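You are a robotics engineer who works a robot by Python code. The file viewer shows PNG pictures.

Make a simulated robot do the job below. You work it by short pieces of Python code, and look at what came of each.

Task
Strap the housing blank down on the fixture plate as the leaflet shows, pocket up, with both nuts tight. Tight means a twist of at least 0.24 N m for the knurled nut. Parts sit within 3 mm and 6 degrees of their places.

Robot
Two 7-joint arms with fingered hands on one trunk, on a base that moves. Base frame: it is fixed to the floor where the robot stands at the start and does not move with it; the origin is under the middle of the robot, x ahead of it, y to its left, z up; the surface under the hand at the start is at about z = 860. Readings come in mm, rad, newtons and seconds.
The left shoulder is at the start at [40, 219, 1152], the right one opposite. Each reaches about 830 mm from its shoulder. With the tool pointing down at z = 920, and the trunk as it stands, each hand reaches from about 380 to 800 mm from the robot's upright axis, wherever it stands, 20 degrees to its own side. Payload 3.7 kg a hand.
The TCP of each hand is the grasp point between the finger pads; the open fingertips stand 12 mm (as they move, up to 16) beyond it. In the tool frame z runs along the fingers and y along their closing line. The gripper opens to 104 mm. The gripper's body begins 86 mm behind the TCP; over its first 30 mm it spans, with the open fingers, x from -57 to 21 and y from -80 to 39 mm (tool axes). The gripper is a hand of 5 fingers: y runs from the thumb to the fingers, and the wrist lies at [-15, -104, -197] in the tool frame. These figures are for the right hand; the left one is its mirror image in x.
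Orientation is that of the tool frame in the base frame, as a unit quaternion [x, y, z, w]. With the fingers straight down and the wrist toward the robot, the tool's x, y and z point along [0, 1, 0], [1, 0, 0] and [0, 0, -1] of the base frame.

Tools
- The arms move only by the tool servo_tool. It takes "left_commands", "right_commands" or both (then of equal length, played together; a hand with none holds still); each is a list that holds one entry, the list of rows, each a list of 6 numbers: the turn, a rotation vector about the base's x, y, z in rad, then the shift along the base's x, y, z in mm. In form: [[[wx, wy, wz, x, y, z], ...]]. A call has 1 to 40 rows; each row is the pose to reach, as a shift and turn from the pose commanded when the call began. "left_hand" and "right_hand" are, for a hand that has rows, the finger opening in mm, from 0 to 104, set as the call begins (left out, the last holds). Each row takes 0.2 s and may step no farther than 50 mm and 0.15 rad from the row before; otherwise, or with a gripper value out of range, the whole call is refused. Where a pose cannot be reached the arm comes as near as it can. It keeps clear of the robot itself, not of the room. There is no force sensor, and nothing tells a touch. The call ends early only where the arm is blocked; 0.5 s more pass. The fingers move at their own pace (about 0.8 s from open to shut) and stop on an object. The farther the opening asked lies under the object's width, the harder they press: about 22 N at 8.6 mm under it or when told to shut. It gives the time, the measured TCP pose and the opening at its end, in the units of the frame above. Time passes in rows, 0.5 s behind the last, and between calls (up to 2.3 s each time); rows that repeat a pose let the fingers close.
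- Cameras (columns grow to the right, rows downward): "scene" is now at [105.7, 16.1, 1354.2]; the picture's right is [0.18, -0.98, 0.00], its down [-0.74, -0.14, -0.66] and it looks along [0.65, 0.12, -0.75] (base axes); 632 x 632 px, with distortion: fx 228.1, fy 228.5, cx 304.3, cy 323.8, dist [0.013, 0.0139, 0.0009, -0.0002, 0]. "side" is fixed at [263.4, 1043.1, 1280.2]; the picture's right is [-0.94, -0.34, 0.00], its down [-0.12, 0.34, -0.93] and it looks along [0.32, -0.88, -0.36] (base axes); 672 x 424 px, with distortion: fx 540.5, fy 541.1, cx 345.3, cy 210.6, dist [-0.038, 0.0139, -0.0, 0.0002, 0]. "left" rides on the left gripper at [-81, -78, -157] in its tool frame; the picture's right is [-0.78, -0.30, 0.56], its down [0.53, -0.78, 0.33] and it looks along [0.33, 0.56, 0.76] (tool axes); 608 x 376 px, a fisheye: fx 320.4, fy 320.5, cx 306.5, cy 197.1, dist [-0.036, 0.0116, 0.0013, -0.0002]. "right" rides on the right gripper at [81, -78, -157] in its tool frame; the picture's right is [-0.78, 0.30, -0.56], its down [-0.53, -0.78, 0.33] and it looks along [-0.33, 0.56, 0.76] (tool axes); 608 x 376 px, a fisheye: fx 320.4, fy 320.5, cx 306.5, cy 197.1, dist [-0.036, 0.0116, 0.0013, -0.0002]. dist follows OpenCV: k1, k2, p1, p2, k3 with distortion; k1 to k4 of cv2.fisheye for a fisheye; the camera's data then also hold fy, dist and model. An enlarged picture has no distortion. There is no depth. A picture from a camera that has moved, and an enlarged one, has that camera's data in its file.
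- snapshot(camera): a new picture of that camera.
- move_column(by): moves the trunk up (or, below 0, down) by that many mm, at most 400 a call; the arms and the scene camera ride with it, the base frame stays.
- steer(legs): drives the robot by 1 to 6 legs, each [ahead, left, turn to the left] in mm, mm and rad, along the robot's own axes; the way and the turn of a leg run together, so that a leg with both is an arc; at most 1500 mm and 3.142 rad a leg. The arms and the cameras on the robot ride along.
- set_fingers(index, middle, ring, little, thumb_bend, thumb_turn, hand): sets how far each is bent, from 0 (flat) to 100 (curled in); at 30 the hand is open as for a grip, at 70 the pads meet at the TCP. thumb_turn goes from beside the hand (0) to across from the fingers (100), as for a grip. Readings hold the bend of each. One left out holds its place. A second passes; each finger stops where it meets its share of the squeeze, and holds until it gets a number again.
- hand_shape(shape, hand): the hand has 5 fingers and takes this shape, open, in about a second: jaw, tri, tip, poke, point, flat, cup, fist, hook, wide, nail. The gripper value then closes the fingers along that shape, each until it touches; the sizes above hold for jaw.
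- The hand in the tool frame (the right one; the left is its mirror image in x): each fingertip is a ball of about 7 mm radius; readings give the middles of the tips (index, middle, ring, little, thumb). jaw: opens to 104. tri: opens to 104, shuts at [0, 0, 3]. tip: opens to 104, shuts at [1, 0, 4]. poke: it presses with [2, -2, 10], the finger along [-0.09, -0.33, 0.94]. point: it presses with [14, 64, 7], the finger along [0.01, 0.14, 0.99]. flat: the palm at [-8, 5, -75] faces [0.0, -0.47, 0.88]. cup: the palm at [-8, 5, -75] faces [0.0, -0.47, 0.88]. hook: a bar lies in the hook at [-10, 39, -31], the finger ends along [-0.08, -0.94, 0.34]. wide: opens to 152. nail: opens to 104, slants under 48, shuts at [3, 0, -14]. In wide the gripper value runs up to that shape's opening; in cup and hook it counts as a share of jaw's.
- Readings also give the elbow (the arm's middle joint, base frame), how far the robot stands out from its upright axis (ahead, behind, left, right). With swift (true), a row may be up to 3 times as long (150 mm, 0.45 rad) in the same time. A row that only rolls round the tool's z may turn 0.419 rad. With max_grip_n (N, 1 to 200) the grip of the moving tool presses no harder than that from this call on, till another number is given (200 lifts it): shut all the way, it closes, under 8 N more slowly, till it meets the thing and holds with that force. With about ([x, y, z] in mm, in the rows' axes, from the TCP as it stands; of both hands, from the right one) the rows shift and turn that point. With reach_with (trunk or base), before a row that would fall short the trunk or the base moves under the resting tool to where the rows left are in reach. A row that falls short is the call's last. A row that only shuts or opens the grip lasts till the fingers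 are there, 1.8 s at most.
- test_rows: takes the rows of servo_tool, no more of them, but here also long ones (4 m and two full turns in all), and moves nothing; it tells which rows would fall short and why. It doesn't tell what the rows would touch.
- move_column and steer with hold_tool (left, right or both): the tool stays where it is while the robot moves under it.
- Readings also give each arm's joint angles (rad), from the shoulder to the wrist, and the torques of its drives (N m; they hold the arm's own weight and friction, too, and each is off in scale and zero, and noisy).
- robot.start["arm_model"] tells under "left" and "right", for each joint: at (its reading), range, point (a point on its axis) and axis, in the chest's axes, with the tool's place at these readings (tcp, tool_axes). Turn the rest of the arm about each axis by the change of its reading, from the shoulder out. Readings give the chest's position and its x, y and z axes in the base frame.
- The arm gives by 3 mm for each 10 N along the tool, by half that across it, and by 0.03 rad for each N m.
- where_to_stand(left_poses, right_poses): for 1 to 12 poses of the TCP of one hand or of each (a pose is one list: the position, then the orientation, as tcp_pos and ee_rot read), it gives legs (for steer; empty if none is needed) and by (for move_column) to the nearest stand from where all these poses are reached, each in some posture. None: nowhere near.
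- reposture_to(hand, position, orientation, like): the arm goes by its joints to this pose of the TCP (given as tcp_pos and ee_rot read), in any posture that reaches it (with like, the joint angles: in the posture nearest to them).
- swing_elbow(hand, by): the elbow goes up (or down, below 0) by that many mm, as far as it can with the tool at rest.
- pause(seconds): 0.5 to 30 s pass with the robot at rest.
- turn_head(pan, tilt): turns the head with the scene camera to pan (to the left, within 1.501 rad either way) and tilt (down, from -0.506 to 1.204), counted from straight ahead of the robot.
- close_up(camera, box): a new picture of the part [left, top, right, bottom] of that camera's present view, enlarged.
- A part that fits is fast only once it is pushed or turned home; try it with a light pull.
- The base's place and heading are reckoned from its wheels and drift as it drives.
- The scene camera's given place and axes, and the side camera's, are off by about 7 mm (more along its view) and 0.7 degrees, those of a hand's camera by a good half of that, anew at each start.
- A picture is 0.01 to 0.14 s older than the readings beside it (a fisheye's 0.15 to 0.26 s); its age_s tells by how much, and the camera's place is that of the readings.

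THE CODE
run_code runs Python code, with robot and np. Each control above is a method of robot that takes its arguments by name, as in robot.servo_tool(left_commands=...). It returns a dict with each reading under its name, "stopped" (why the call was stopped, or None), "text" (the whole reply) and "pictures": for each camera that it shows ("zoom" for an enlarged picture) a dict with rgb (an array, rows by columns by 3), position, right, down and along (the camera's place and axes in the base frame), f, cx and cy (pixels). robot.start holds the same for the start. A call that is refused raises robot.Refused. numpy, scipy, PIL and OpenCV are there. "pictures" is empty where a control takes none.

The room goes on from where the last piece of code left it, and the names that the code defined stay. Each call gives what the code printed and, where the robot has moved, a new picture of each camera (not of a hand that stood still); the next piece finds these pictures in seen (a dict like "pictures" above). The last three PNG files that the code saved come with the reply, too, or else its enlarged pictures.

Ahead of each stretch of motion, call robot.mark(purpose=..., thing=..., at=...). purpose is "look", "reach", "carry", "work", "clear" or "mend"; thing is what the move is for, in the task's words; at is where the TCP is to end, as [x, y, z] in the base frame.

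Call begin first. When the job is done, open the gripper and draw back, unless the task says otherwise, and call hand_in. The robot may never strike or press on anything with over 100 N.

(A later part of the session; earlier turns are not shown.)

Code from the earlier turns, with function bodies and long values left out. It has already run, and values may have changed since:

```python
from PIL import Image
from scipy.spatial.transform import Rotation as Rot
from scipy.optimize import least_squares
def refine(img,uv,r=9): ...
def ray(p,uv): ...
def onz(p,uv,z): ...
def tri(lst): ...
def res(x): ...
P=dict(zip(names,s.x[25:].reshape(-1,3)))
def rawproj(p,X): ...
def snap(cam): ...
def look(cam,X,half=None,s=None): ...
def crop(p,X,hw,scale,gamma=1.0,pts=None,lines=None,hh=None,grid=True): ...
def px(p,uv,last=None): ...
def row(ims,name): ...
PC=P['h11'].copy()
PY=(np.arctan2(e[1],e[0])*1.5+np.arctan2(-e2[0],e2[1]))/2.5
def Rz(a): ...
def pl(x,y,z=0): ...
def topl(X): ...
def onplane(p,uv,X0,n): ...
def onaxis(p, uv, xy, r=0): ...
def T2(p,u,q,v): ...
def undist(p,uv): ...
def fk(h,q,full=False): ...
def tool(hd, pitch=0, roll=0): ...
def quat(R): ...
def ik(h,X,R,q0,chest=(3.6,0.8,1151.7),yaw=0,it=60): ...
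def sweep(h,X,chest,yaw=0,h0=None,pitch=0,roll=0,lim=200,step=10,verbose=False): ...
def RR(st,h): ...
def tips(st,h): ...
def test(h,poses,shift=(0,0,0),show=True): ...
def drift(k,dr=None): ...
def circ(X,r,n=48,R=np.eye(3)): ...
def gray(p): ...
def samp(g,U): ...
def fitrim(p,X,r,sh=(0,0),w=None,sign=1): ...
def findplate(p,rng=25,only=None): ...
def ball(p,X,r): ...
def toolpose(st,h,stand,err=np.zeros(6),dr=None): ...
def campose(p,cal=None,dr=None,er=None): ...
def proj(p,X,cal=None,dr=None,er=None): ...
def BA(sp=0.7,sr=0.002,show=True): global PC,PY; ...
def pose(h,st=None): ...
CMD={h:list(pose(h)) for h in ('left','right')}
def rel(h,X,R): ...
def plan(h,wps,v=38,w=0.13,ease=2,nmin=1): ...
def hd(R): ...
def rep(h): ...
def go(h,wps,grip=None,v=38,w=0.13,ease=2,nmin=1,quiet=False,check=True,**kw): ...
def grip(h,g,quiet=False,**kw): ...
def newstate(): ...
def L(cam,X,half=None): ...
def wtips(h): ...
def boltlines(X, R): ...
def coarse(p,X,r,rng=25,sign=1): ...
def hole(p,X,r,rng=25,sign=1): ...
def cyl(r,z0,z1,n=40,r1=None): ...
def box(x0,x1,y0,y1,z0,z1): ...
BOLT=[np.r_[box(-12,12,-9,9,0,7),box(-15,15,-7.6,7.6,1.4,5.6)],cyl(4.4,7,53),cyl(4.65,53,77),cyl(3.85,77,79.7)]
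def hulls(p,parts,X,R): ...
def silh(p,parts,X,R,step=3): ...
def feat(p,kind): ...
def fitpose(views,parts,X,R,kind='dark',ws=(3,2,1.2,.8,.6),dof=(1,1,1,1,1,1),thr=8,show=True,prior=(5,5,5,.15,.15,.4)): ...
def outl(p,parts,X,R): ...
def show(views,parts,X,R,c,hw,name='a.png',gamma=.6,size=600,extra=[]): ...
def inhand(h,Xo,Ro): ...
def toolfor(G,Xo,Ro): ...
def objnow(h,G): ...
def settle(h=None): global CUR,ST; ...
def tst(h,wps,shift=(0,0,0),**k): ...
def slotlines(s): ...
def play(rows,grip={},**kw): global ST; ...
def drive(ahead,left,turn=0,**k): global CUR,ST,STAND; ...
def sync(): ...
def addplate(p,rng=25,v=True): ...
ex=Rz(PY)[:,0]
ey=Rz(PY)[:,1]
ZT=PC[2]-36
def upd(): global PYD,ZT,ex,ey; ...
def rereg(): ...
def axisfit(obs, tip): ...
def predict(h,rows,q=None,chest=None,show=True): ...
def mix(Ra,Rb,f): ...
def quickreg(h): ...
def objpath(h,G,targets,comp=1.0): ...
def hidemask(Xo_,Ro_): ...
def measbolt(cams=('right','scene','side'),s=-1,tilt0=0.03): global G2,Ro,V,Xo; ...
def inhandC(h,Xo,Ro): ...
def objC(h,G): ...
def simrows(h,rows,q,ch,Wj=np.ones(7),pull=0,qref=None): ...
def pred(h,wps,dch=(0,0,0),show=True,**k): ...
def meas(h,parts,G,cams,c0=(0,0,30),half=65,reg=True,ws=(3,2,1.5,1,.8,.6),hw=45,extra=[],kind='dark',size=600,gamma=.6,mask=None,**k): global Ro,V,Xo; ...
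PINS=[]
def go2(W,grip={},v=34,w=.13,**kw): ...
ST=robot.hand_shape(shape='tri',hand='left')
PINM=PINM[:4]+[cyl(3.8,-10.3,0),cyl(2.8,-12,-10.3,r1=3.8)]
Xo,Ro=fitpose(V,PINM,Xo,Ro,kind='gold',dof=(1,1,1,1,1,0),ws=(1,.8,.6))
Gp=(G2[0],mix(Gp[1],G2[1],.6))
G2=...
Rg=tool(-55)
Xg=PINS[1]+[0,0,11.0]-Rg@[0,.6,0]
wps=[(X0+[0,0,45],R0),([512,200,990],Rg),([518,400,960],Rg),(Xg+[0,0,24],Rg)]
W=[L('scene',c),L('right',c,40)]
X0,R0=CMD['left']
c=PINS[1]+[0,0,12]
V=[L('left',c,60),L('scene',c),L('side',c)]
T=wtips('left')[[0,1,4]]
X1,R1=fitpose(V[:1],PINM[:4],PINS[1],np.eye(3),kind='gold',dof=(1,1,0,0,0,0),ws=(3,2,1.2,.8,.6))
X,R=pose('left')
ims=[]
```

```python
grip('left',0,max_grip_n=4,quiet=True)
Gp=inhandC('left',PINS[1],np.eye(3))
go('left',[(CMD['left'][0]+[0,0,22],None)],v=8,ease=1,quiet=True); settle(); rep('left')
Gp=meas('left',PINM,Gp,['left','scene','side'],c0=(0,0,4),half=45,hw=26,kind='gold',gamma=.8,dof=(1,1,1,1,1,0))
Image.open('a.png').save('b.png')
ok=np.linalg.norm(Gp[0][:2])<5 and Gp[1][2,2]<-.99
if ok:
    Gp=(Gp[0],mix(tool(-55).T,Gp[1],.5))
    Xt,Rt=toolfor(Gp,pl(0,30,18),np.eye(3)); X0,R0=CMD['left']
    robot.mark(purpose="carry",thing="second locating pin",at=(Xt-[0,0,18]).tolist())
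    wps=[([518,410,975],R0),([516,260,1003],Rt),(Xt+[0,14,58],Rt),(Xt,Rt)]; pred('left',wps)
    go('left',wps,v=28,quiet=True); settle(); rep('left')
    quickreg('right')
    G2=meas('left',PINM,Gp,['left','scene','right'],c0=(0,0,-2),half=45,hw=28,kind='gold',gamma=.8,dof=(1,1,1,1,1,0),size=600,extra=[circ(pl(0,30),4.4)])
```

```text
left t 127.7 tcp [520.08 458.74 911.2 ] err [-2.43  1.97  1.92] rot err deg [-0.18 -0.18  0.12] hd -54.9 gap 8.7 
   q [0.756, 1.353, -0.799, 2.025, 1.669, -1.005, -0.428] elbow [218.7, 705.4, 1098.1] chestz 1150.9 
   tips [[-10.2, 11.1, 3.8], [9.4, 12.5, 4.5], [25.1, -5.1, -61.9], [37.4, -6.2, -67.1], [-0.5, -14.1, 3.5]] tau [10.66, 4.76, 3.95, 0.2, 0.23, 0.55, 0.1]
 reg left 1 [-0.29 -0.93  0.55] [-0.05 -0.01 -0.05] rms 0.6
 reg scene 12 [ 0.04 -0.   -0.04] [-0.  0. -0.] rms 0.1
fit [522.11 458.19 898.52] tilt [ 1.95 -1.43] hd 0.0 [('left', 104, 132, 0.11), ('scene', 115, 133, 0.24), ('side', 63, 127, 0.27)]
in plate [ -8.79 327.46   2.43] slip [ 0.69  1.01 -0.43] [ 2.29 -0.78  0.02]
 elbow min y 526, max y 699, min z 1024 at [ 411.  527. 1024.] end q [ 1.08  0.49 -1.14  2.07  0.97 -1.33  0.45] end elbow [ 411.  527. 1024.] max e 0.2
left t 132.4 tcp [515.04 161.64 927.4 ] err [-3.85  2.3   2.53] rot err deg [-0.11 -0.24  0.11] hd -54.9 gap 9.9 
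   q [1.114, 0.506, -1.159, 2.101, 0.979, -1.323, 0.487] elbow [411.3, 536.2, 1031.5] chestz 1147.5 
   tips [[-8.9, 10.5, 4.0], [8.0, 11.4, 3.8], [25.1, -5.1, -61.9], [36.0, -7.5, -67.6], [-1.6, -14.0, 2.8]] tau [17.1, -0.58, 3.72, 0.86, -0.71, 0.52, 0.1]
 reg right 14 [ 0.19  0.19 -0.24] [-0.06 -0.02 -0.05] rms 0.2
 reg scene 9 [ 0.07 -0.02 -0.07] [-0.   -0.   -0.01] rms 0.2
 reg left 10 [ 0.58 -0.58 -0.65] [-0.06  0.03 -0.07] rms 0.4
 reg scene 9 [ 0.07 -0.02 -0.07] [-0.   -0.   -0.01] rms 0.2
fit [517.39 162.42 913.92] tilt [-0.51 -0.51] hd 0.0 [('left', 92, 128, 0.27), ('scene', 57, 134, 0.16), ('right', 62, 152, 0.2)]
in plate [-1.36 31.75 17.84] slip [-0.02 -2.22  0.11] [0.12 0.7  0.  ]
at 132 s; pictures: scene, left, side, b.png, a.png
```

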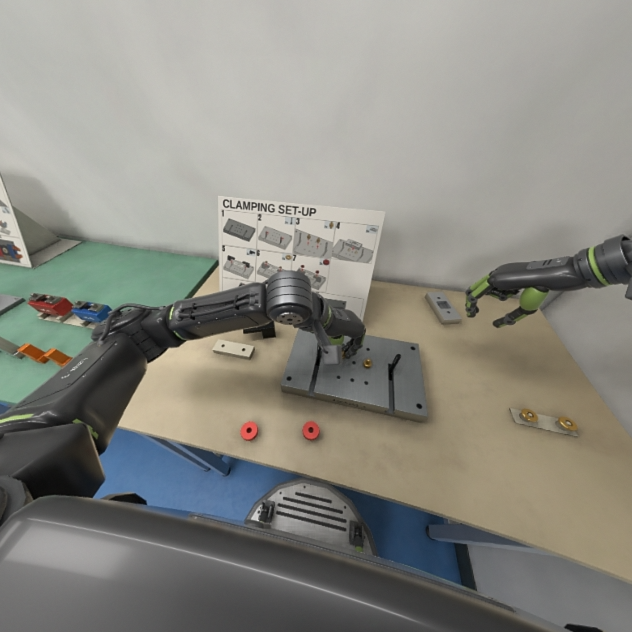

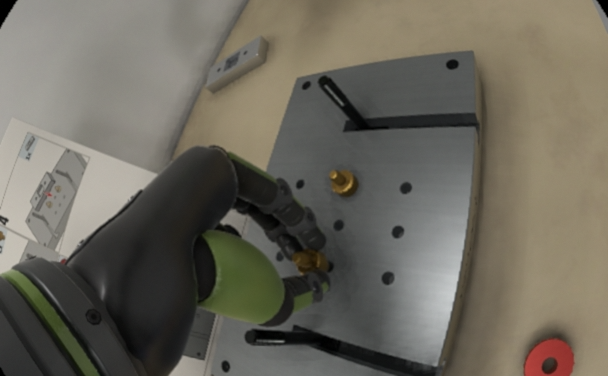

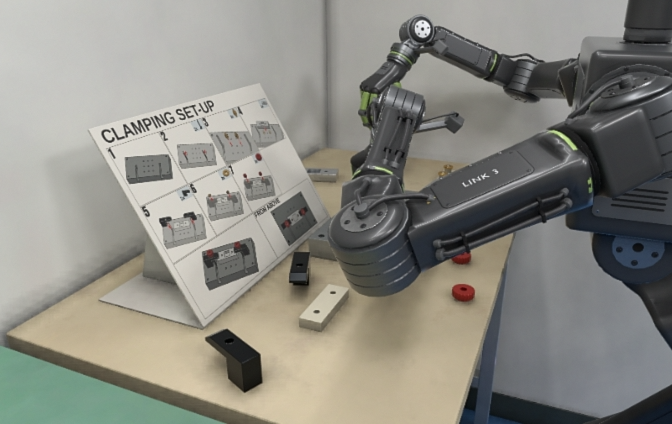

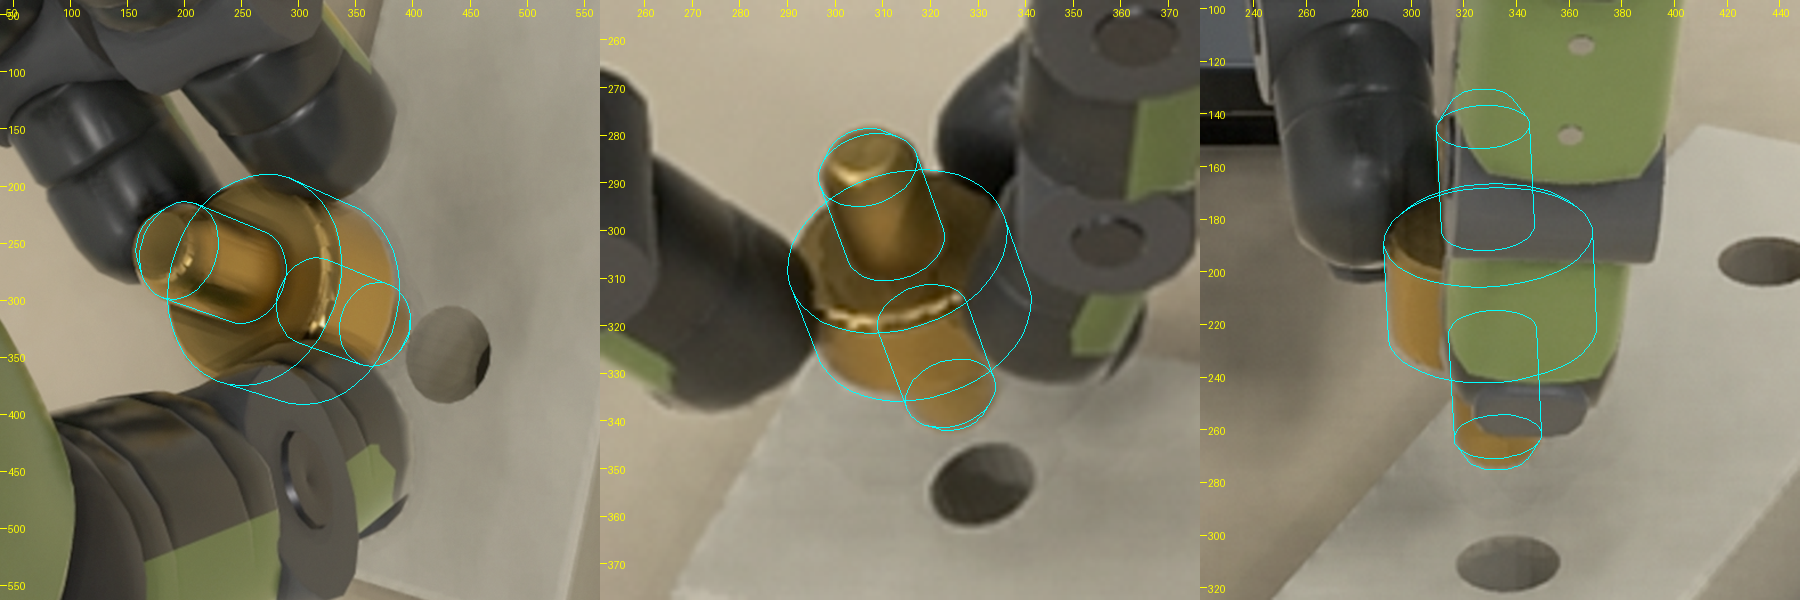

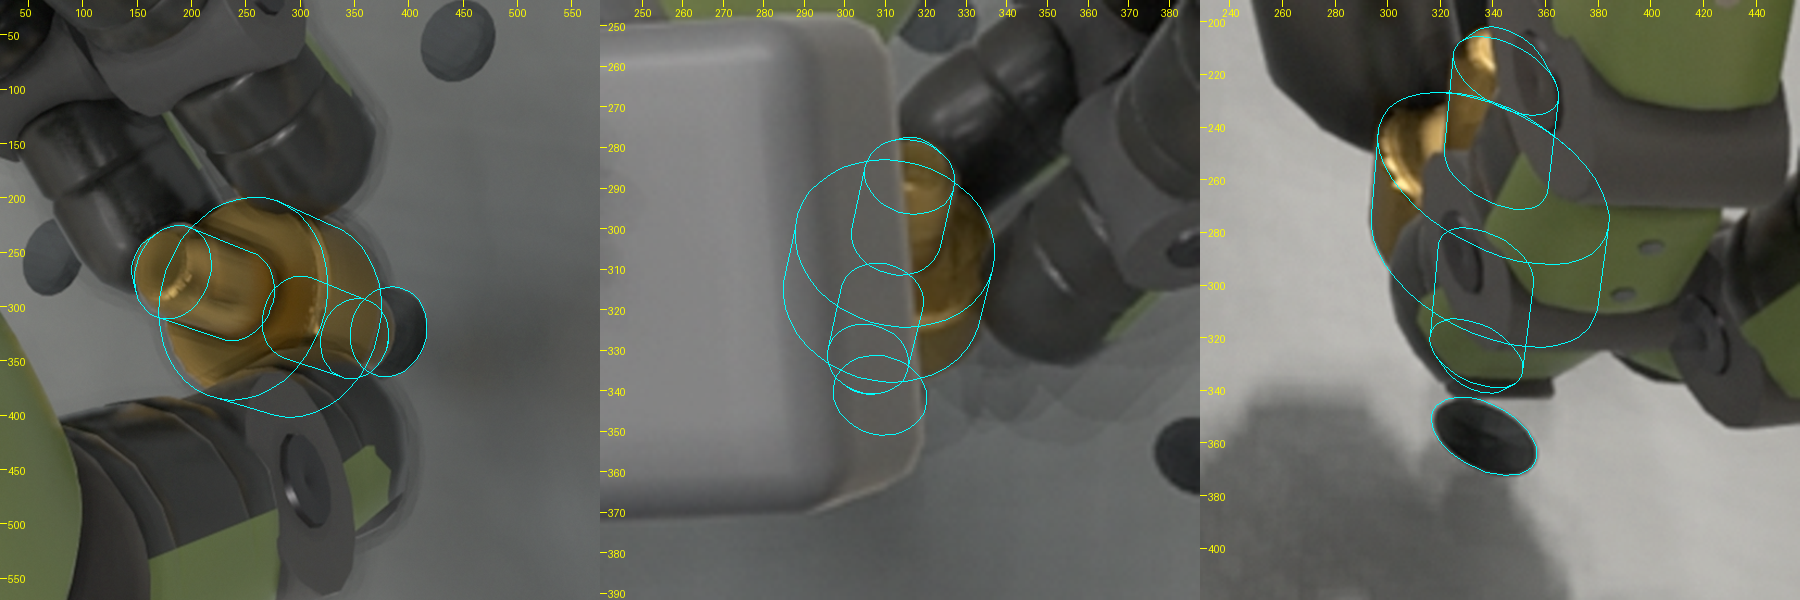

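```python
Gp=G2
go('left',[toolfor(Gp,pl(0,30,14.3),np.eye(3))],v=2.5,w=.03,ease=1,quiet=True); settle(); rep('left'); quickreg('right')
G2=meas('left',PINM,Gp,['left','scene','right'],c0=(0,0,-2),half=45,hw=28,kind='gold',gamma=.8,dof=(1,1,1,1,1,0),size=600,extra=[circ(pl(0,30),4.4)])
d=topl(Xo-Ro[:,2]*12)[:2]-[0,30]; print('tip off',d)
if np.linalg.norm(d)<1.0:
    Gp=(G2[0]*.7+Gp[0]*.3,Gp[1])
    go('left',[toolfor(Gp,pl(0,30,z),np.eye(3)) for z in (12,0.2)],v=3.5,w=.03,ease=1,quiet=True); settle(); rep('left'); quickreg('right')
    G2=meas('left',PINM[:4],Gp,['left','scene','right'],c0=(0,0,8),half=45,hw=28,kind='gold',gamma=.8,dof=(1,1,1,1,1,0),size=600,extra=[circ(pl(0,30),9)])
```

```text
left t 133.8 tcp [519.14 160.44 921.9 ] err [-1.14  2.81  0.55] rot err deg [-0.17 -0.08  0.22] hd -54.8 gap 9.8 
   q [1.103, 0.503, -1.159, 2.082, 0.981, -1.307, 0.476] elbow [413.2, 533.8, 1025.5] chestz 1147.5 
   tips [[-8.9, 10.5, 4.0], [8.0, 11.4, 3.8], [25.1, -5.1, -61.9], [36.0, -7.5, -67.6], [0.1, -13.6, 2.8]] tau [17.46, -0.27, 3.86, 1.05, -0.65, 0.53, 0.1]
 reg right 13 [ 0.24  0.22 -0.2 ] [-0.07 -0.02 -0.05] rms 0.3
 reg scene 9 [-0.03 -0.04  0.07] [-0.   -0.    0.01] rms 0.3
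 reg left 8 [ 0.34 -0.53  0.51] [-0.06 -0.    0.01] rms 0.3
 reg scene 9 [-0.03 -0.04  0.07] [-0.   -0.    0.01] rms 0.3
fit [520.32 159.98 909.6 ] tilt [-0.32 -0.53] hd 0.0 [('left', 99, 130, 0.25), ('scene', 58, 133, 0.14), ('right', 75, 154, 0.23)]
in plate [ 1.67 29.43 13.52] slip [0.98 1.45 0.81] [0.25 0.56 0.01]
tip off [ 1.73 -0.46]
at 134 s; pictures: scene, left, side, a.png
```

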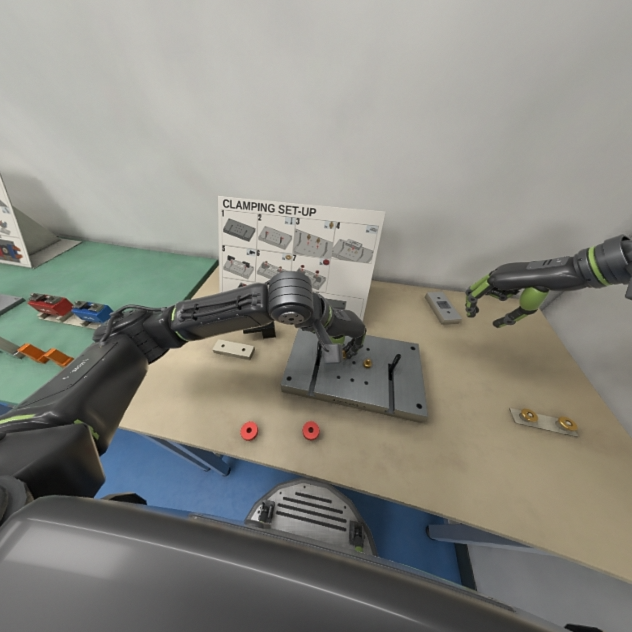

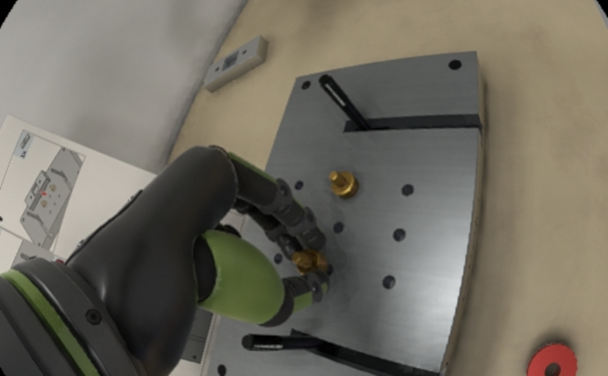

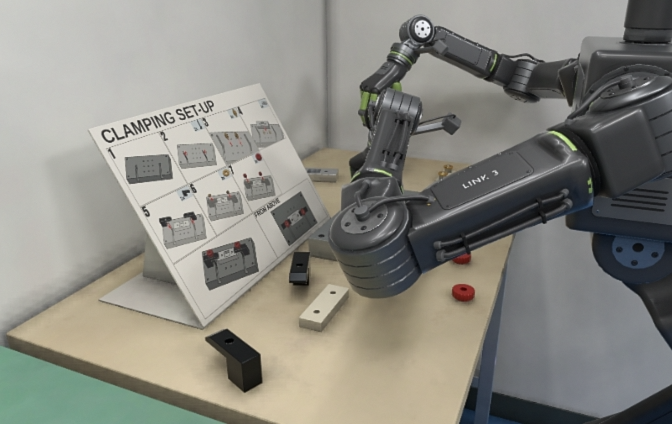

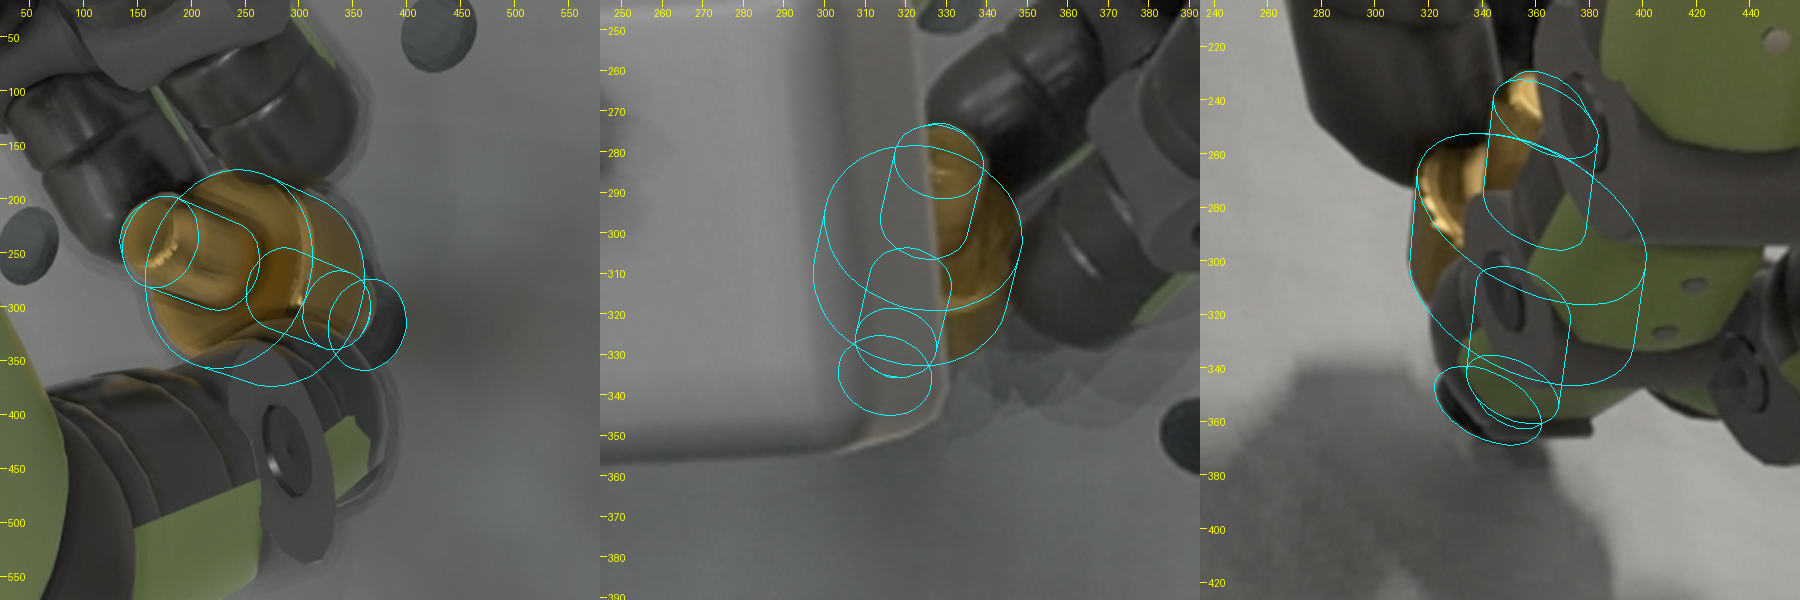

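```python
X0,R0=CMD['left']; d=-ex*1.25+ey*.3
play({'left':[(X0+d,R0),(X0+d+[0,0,-1],R0),(X0+d+[0,0,-3.5],R0),(X0+d+[0,0,-7],R0),(X0+d+[0,0,-11],R0),(X0+d+[0,0,-13.2],R0)]}); settle(); rep('left'); quickreg('right')
Gp=inhandC('left',pl(0,30,.5),np.eye(3))
G2=meas('left',PINM[:4],Gp,['left','scene','right'],c0=(0,0,8),half=45,hw=28,kind='gold',gamma=.8,dof=(1,1,1,1,1,0),size=600,extra=[circ(pl(0,30),9)])
```

```text
left t 135.8 tcp [516.94 160.84 909.6 ] err [-2.1   2.86  1.45] rot err deg [-0.17 -0.08  0.22] hd -54.8 gap 9.8 
   q [1.079, 0.508, -1.173, 2.08, 0.953, -1.286, 0.471] elbow [409.5, 538.9, 1019.0] chestz 1147.5 
   tips [[-8.9, 10.5, 4.0], [8.0, 11.4, 3.8], [25.1, -5.1, -61.9], [36.0, -7.5, -67.6], [0.1, -13.6, 2.8]] tau [17.3, -0.49, 3.77, 0.93, -0.65, 0.56, 0.12]
 reg right 12 [ 0.26  0.17 -0.23] [-0.07 -0.02 -0.05] rms 0.3
 reg scene 8 [ 0.03  0.   -0.02] [0. 0. 0.] rms 0.0
 reg left 7 [-0.33  0.39 -1.1 ] [-0.02  0.06  0.05] rms 0.4
 reg scene 8 [ 0.03  0.   -0.02] [ 0.  0. -0.] rms 0.0
fit [519.58 160.66 897.5 ] tilt [-0.62 -1.15] hd -0.0 [('left', 92, 117, 0.25), ('scene', 68, 121, 0.17), ('right', 48, 136, 0.16)]
in plate [ 0.89 30.07  1.42] slip [ 0.75  0.5  -0.91] [0.59 1.17 0.02]
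at 136 s; pictures: scene, left, side, a.png
```

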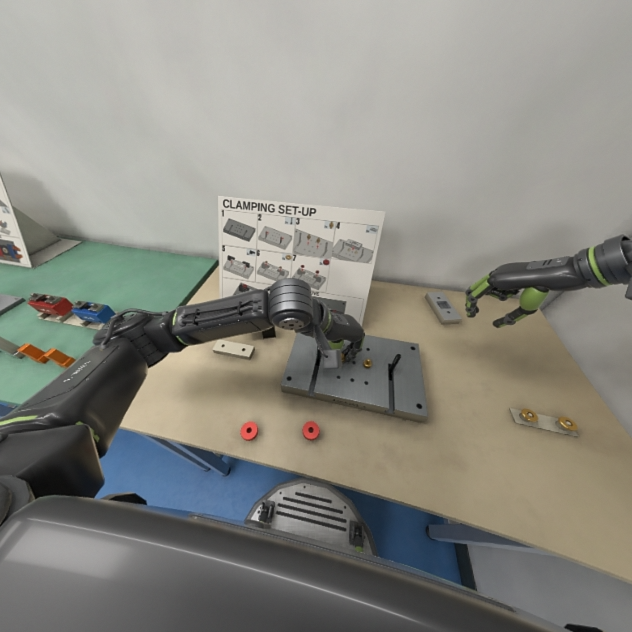

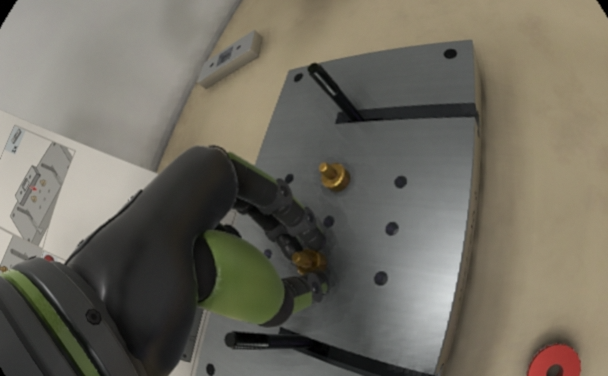

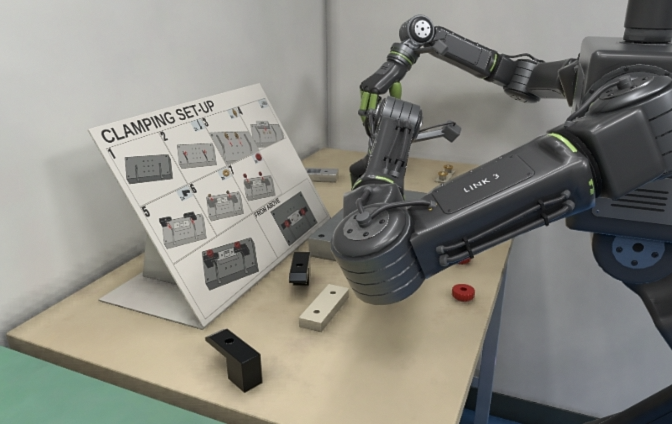

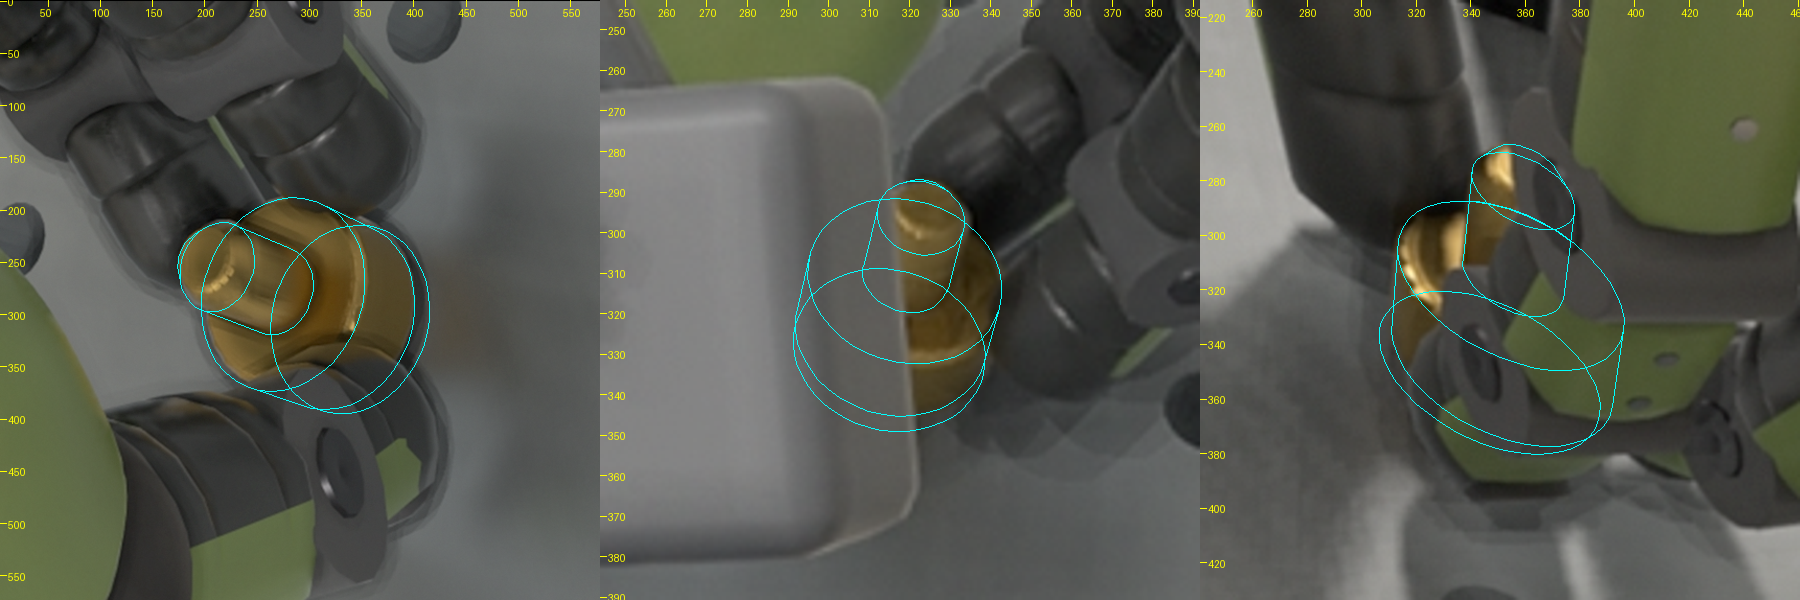

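```python
KC=(P['kf']+P['kn'])/2; KC[2]=ZT; d=P['kf']-P['kn']; KH=np.degrees(np.arctan2(d[1],d[0])); print(KC,KH)
Rg=tool(KH-90); Xg=KC+[0,0,14.5]
X0,R0=CMD['right']; wr=[([700,-120,975],mix(R0,Rg,.65)),(Xg+[-2,0,55],Rg),(Xg+[0,0,28],Rg)]
C2=np.r_[P['c2'][:2],ZT]; H2=-26.2; Rl=tool(H2+90); G2c=C2-25*np.array([np.cos(np.radians(H2)),np.sin(np.radians(H2)),0])
X0,R0=CMD['left']; wl=[(X0+[0,0,78],R0),([530,360,1020],mix(R0,Rl,.45)),([G2c[0]-5,G2c[1]-10,1005],Rl)]
pred('right',wr+[(Xg,Rg)]); tst('right',wr+[(Xg,Rg)]); pred('left',wl); tst('left',wl+[(G2c+[0,0,34],Rl)])
```

```text
[ 774.88 -121.62  860.08] 14.143697716907806
 elbow min y -321, max y -112, min z 1072 at [ 455. -112. 1072.] end q [ 1.29  0.27 -1.12  0.7   0.47 -1.66  1.65] end elbow [ 455. -112. 1072.] max e 0.1
22 every row is in reach
 elbow min y 522, max y 684, min z 1026 at [ 413.  530. 1026.] end q [ 1.16  1.21 -0.9   2.02  0.88 -2.01  1.61] end elbow [ 276.  684. 1110.] max e 0.9
23 every row is in reach
at 136 s; pictures: scene, side
```

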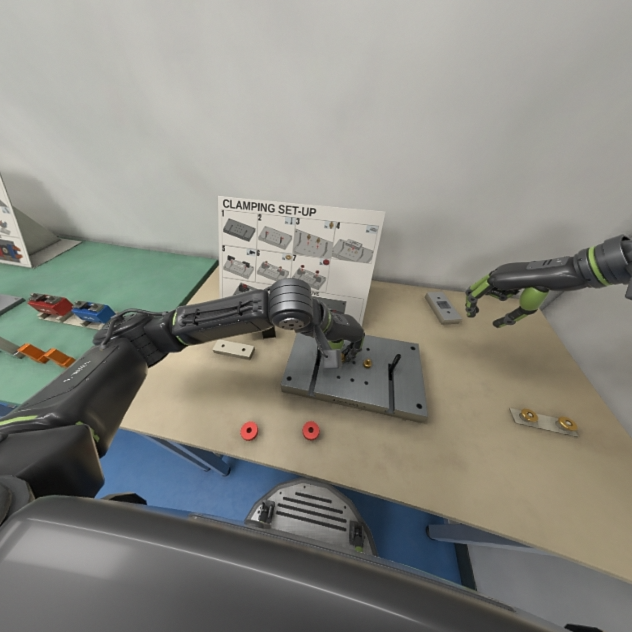

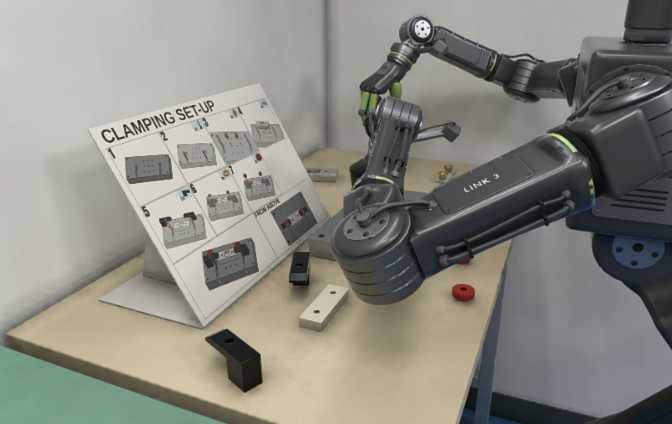

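```python
def segdist(a,b,c,d):
    t=np.linspace(0,1,60)[:,None]; A_=a+(b-a)*t; u=d-c; s=np.clip(((A_-c)@u)/(u@u),0,1); return np.linalg.norm(A_-(c+s[:,None]*u),axis=1).min()
def sideclear(o,X,targets):
    cam=np.array([263,1049,1283.]); sh=np.array(ST['chest position'])+[37,218,0]; _,el,wr_,_=o[-1]
    return [round(min(segdist(sh,el,cam,T)-70,segdist(el,el+1e-3,cam,T)-85,segdist(el,wr_,cam,T)-52,segdist(wr_,X,cam,T)-45)) for T in targets]
X0,R0=CMD['left']
for Q,h_ in [([550,592,1005],64),([550,592,1080],30),([560,600,1100],0),([570,590,1060],0),([540,600,1120],20),([600,640,1050],20)]:
    Rq=tool(h_); w_=[(X0+[0,0,78],R0),([530,360,1030],mix(R0,Rq,.45)),(Q,Rq)]; o=pred('left',w_); print(Q,h_,sideclear(o,np.array(Q,float),[pl(0,0,30),pl(0,60,20),pl(0,-60,40),KC]))
```

```text
elbow min y 520, max y 683, min z 1025 at [ 413.  530. 1025.] end q [ 1.18  1.2  -0.91  2.02  0.88 -2.01  1.62] end elbow [ 277.  683. 1110.] max e 1.2
[550, 592, 1005] 64 [-16, 0, -31, -10]
 elbow min y 522, max y 699, min z 1025 at [ 413.  530. 1025.] end q [ 1.26  1.34 -0.76  2.01  1.12 -1.76  0.99] end elbow [ 240.  699. 1136.] max e 0.2
[550, 592, 1080] 30 [24, 38, 11, 12]
 elbow min y 522, max y 703, min z 1025 at [ 413.  530. 1025.] end q [ 1.23  1.39 -0.68  1.83  1.41 -1.53  0.37] end elbow [ 223.  703. 1141.] max e 0.2
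[560, 600, 1100] 0 [26, 39, 13, 33]
 elbow min y 522, max y 704, min z 1026 at [ 413.  530. 1026.] end q [ 1.13  1.41 -0.72  1.88  1.37 -1.41  0.42] end elbow [ 217.  704. 1135.] max e 0.2
[570, 590, 1060] 0 [13, 27, 0, 22]
 elbow min y 522, max y 701, min z 1025 at [ 413.  530. 1025.] end q [ 1.33  1.36 -0.69  1.94  1.25 -1.76  0.76] end elbow [ 233.  701. 1145.] max e 0.2
[540, 600, 1120] 20 [37, 44, 26, 24]
 elbow min y 522, max y 699, min z 1025 at [ 413.  530. 1025.] end q [ 1.17  1.33 -0.76  1.75  1.14 -1.49  0.65] end elbow [ 241.  698. 1127.] max e 0.3
[600, 640, 1050] 20 [-8, 6, -21, 13]
at 136 s; pictures: none, as the robot has not moved
```

```python
Rq=tool(28); wl=[(X0+[0,0,78],R0),([530,360,1035],mix(R0,Rq,.45)),([548,596,1090],Rq)]
robot.mark(purpose="clear",thing="second locating pin",at=[548,596,1090])
grip('left',30,quiet=True)
robot.mark(purpose="reach",thing="housing blank",at=Xg.tolist())
go2({'left':wl,'right':wr},{'right':70},v=32); settle(); rep('right'); rep('left')
quickreg('left')
PP=[L('scene',PC,50),L('side',PC)]
for y in (30,-30):
    X1,R1=fitpose(PP,PINM[:4],pl(0,y,0),np.eye(3),kind='gold',dof=(1,1,1,0,0,0),ws=(2,1.2,.8,.6)); print('pin',topl(X1))
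for y in (82,-82):
    W=[L('scene',pl(0,y,30)),L('side',pl(0,y,30))]
    for p in W: p['mask']=hidemask(pl(0,y,-21.8),Rz(PY))
    X1,R1=fitpose(W,BOLT,pl(.5,y,-21.8),Rz(PY),dof=(1,1,1,1,1,0),ws=(2,1.2,.8,.6),prior=(2,1,.3,.03,.03,1)); print('bolt',topl(X1),topl(X1+R1[:,2]*79.7))
show(PP,None,None,None,pl(0,0,15),95,'b.png',.8,800,extra=sum([outl(PP[1],PINM[:4],pl(0,y,0),np.eye(3)) for y in ()],[]))
c=KC+[0,0,25]; V=[L('right',c,120),L('scene',c),L('side',c)]; T=wtips('right')[[0,1,4]]
BLANK=[box(-58,58,-25,25,0,20)]; RK=Rz(np.radians(KH))
ims=[]
for p in V:
    o,Rc=campose(p); h=int(75*p['f']/((c-o)@Rc[:,2])); ims.append(crop(p,c,h,300/h,.8,lines=outl(p,BLANK,KC,RK)+[circ(KC+RK@[s*30,0,20],4.5) for s in (1,-1)]+[ball(p,t,7.3) for t in T]))
row(ims,'a.png'); X,R=pose('right'); print('blank in tool',R.T@(KC-X))
```

```text
right t 143.3 tcp [ 773.92 -122.56  903.2 ] err [-0.96 -0.95  0.62] rot err deg [-0.1  -0.13  0.06] hd -75.8 gap 68.2 
   q [1.311, 0.3, -1.065, 0.775, 0.44, -1.735, 1.621] elbow [454.5, -117.8, 1080.7] chestz 1150.4 
   tips [[9.5, 41.6, 3.6], [-8.4, 41.6, 4.1], [-25.5, -7.3, -54.7], [-36.7, -7.8, -61.4], [0.2, -43.5, 3.0]] tau [17.2, 0.28, 1.99, 3.46, -1.09, -0.33, 0.22]
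left t 143.3 tcp [ 545.69  595.52 1090.5 ] err [-2.31 -0.48  0.5 ] rot err deg [-0.2   0.12 -0.15] hd 27.9 gap 31.6 
   q [1.264, 1.346, -0.716, 2.005, 1.161, -1.772, 0.944] elbow [236.1, 705.3, 1139.3] chestz 1150.4 
   tips [[-9.3, 21.7, 4.1], [8.0, 21.7, 4.2], [25.3, -6.5, -55.0], [36.6, -7.5, -62.1], [0.4, -22.6, 2.3]] tau [11.41, 2.05, 3.65, -0.73, -1.03, 0.3, 0.08]
left no plate
 reg scene 11 [ 0.06 -0.04 -0.02] [-0. -0. -0.] rms 0.0
fit [518.98 160.41 895.86] tilt [0. 0.] hd 0.0 [('scene', 122, 122, 0.14), ('side', 104, 104, 0.22)]
pin [ 0.3  29.8  -0.22]
fit [515.95 101.01 895.83] tilt [0. 0.] hd 0.0 [('scene', 121, 121, 0.16), ('side', 102, 102, 0.23)]
pin [ -0.29 -29.67  -0.25]
fit [521.67 212.96 873.77] tilt [ 0.09 -0.14] hd -2.4 [('scene', 99, 196, 0.17), ('side', 145, 264, 0.07)]
bolt [  0.84  82.41 -22.31] [ 0.97 82.22 57.39]
fit [514.2   47.74 873.85] tilt [0.25 0.05] hd -2.4 [('scene', 107, 210, 0.13), ('side', 149, 268, 0.12)]
bolt [  0.16 -82.97 -22.23] [  0.5  -82.89  57.47]
blank in tool [ 1.09 -0.78 43.12]
at 143 s; pictures: scene, right, left, side, b.png, a.png
```

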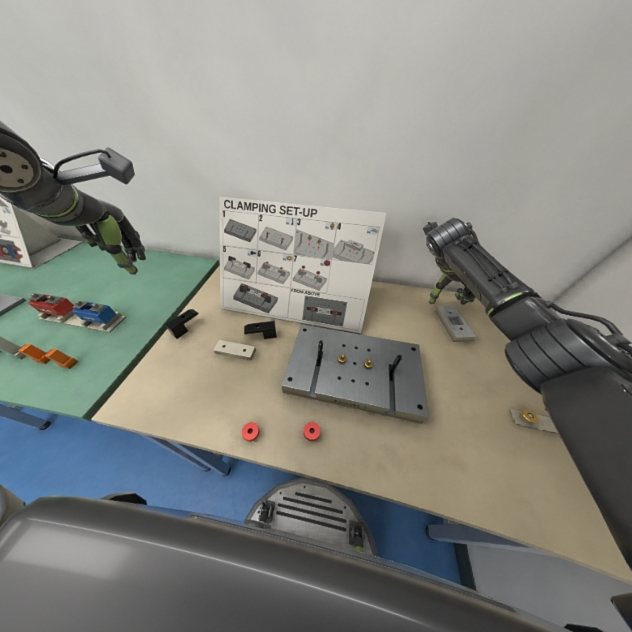

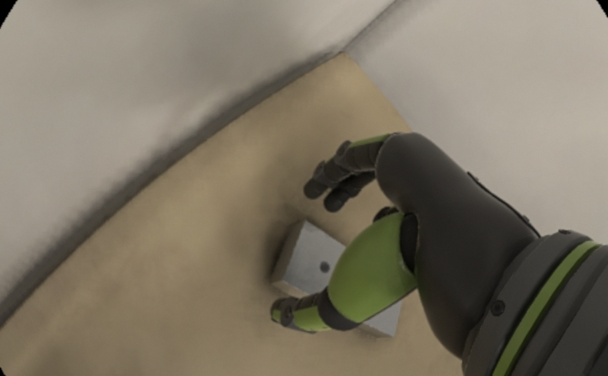

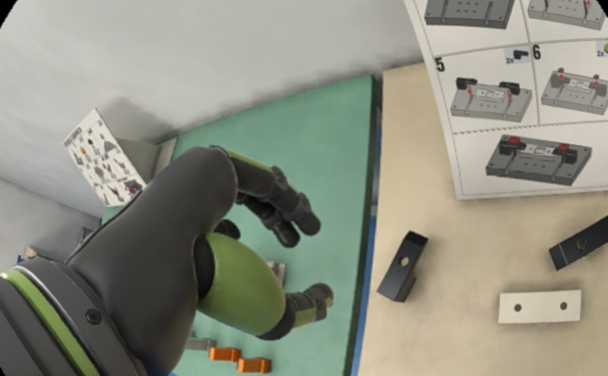

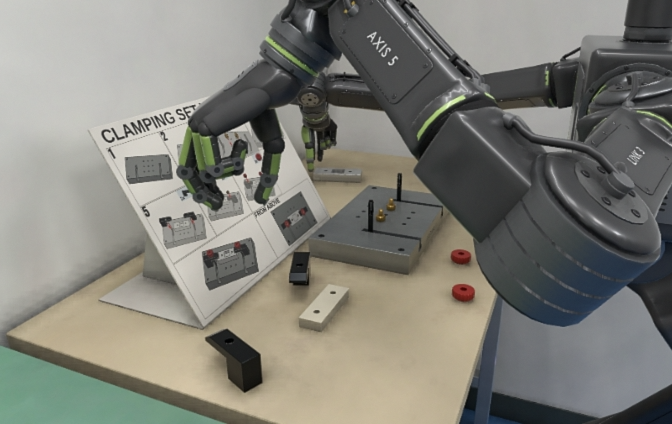

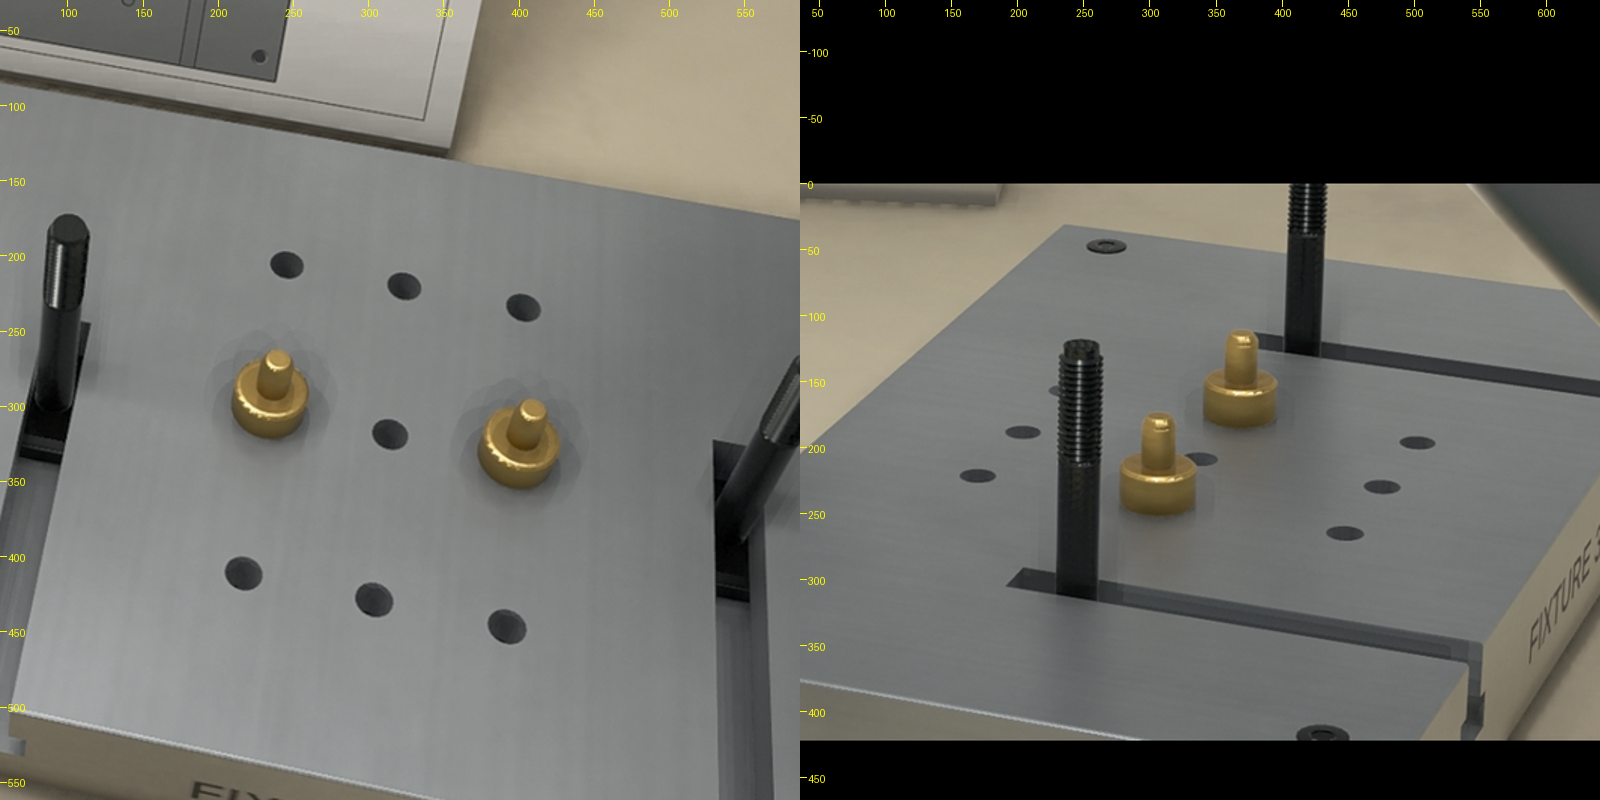

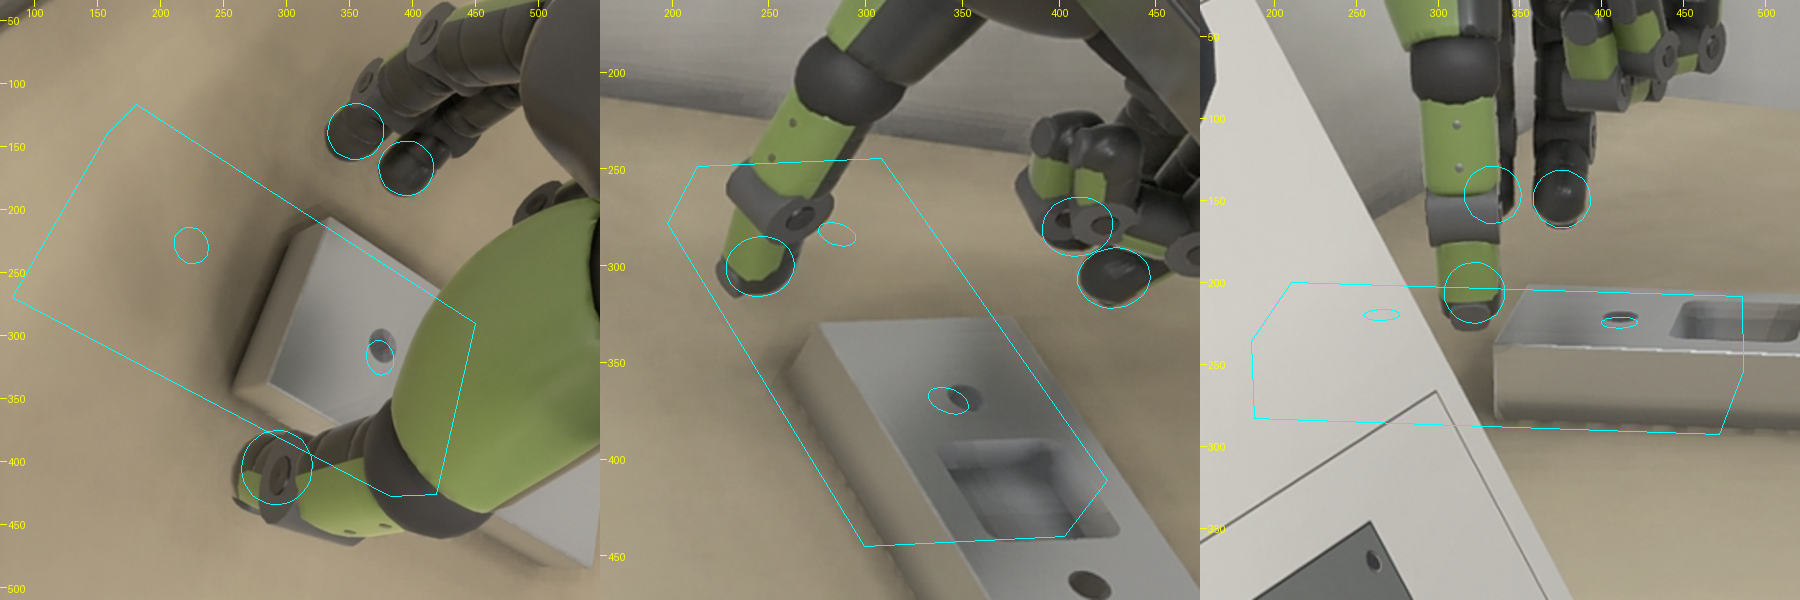

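```python
K0=KC+RK@[-60,-3,0]; V=[L('right',K0+[0,0,20],120),L('scene',K0+[0,0,10]),L('side',K0+[0,0,10])]
def blankfit(V,X,R,rng=12):
    ob=[]
    for p in V:
        for s in (1,-1):
            try:
                u,e,m,dr=hole(p,X+R@[s*30,0,20],4.5,rng)
                ok=e<.3 and abs(dr)<.4 and m>5
                print('  ',p['cam'],s,(u-proj(p,X+R@[s*30,0,20])).round(1),round(e,2),round(m),round(dr,2),ok)
                if ok: ob.append((p,s,u))
            except Exception as er: print(er)
    return ob
ob=blankfit(V,K0,RK)
def solveblank(ob,X,R,dof=(1,1,0,0,0,1),prior=(5,5,1,.02,.02,.2)):
    dof=np.array(dof,bool)
    def get(x):
        y=np.zeros(6);y[dof]=x; return X+y[:3],Rot.from_rotvec(y[3:]).as_matrix()@R
    def res(x):
        X_,R_=get(x); return np.concatenate([(proj(p,X_+R_@[s*30,0,20])-u)/.4 for p,s,u in ob]+[x/np.array(prior)[dof]])
    s=least_squares(res,np.zeros(dof.sum()),loss='soft_l1'); print('res',s.fun.round(1)); return get(s.x)
KC,RK=solveblank([o for o in ob if o[0]['cam']!='right'],K0,RK); KH=np.degrees(np.arctan2(RK[1,0],RK[0,0])); print(KC,KH)
show(V,BLANK,KC,RK,KC+[0,0,15],75,gamma=.8,extra=[circ(KC+RK@[s*30,0,20],4.5) for s in (1,-1)])
```

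```text
right 1 [-0.6 -1.7] 0.05 25 -0.02 True
   right -1 [ 9.2 13.7] 0.74 0 0.79 False
   scene 1 [ 3.6 -1.1] 0.12 8 -0.04 True
   scene -1 [ 1.7 -1.3] 0.03 41 -0.07 True
   side 1 [-0.7 -1.8] 0.05 28 -0.07 True
   side -1 [-1.1 -1.1] 0.05 40 -0.07 True
res [ 0.2  0.   0.2  0.2 -0.1  0.6 -0.3  0.5  0.2 -0.3 -0.1]
[ 718.4  -140.6   860.08] 13.266102476148244
at 143 s; pictures: a.png
```

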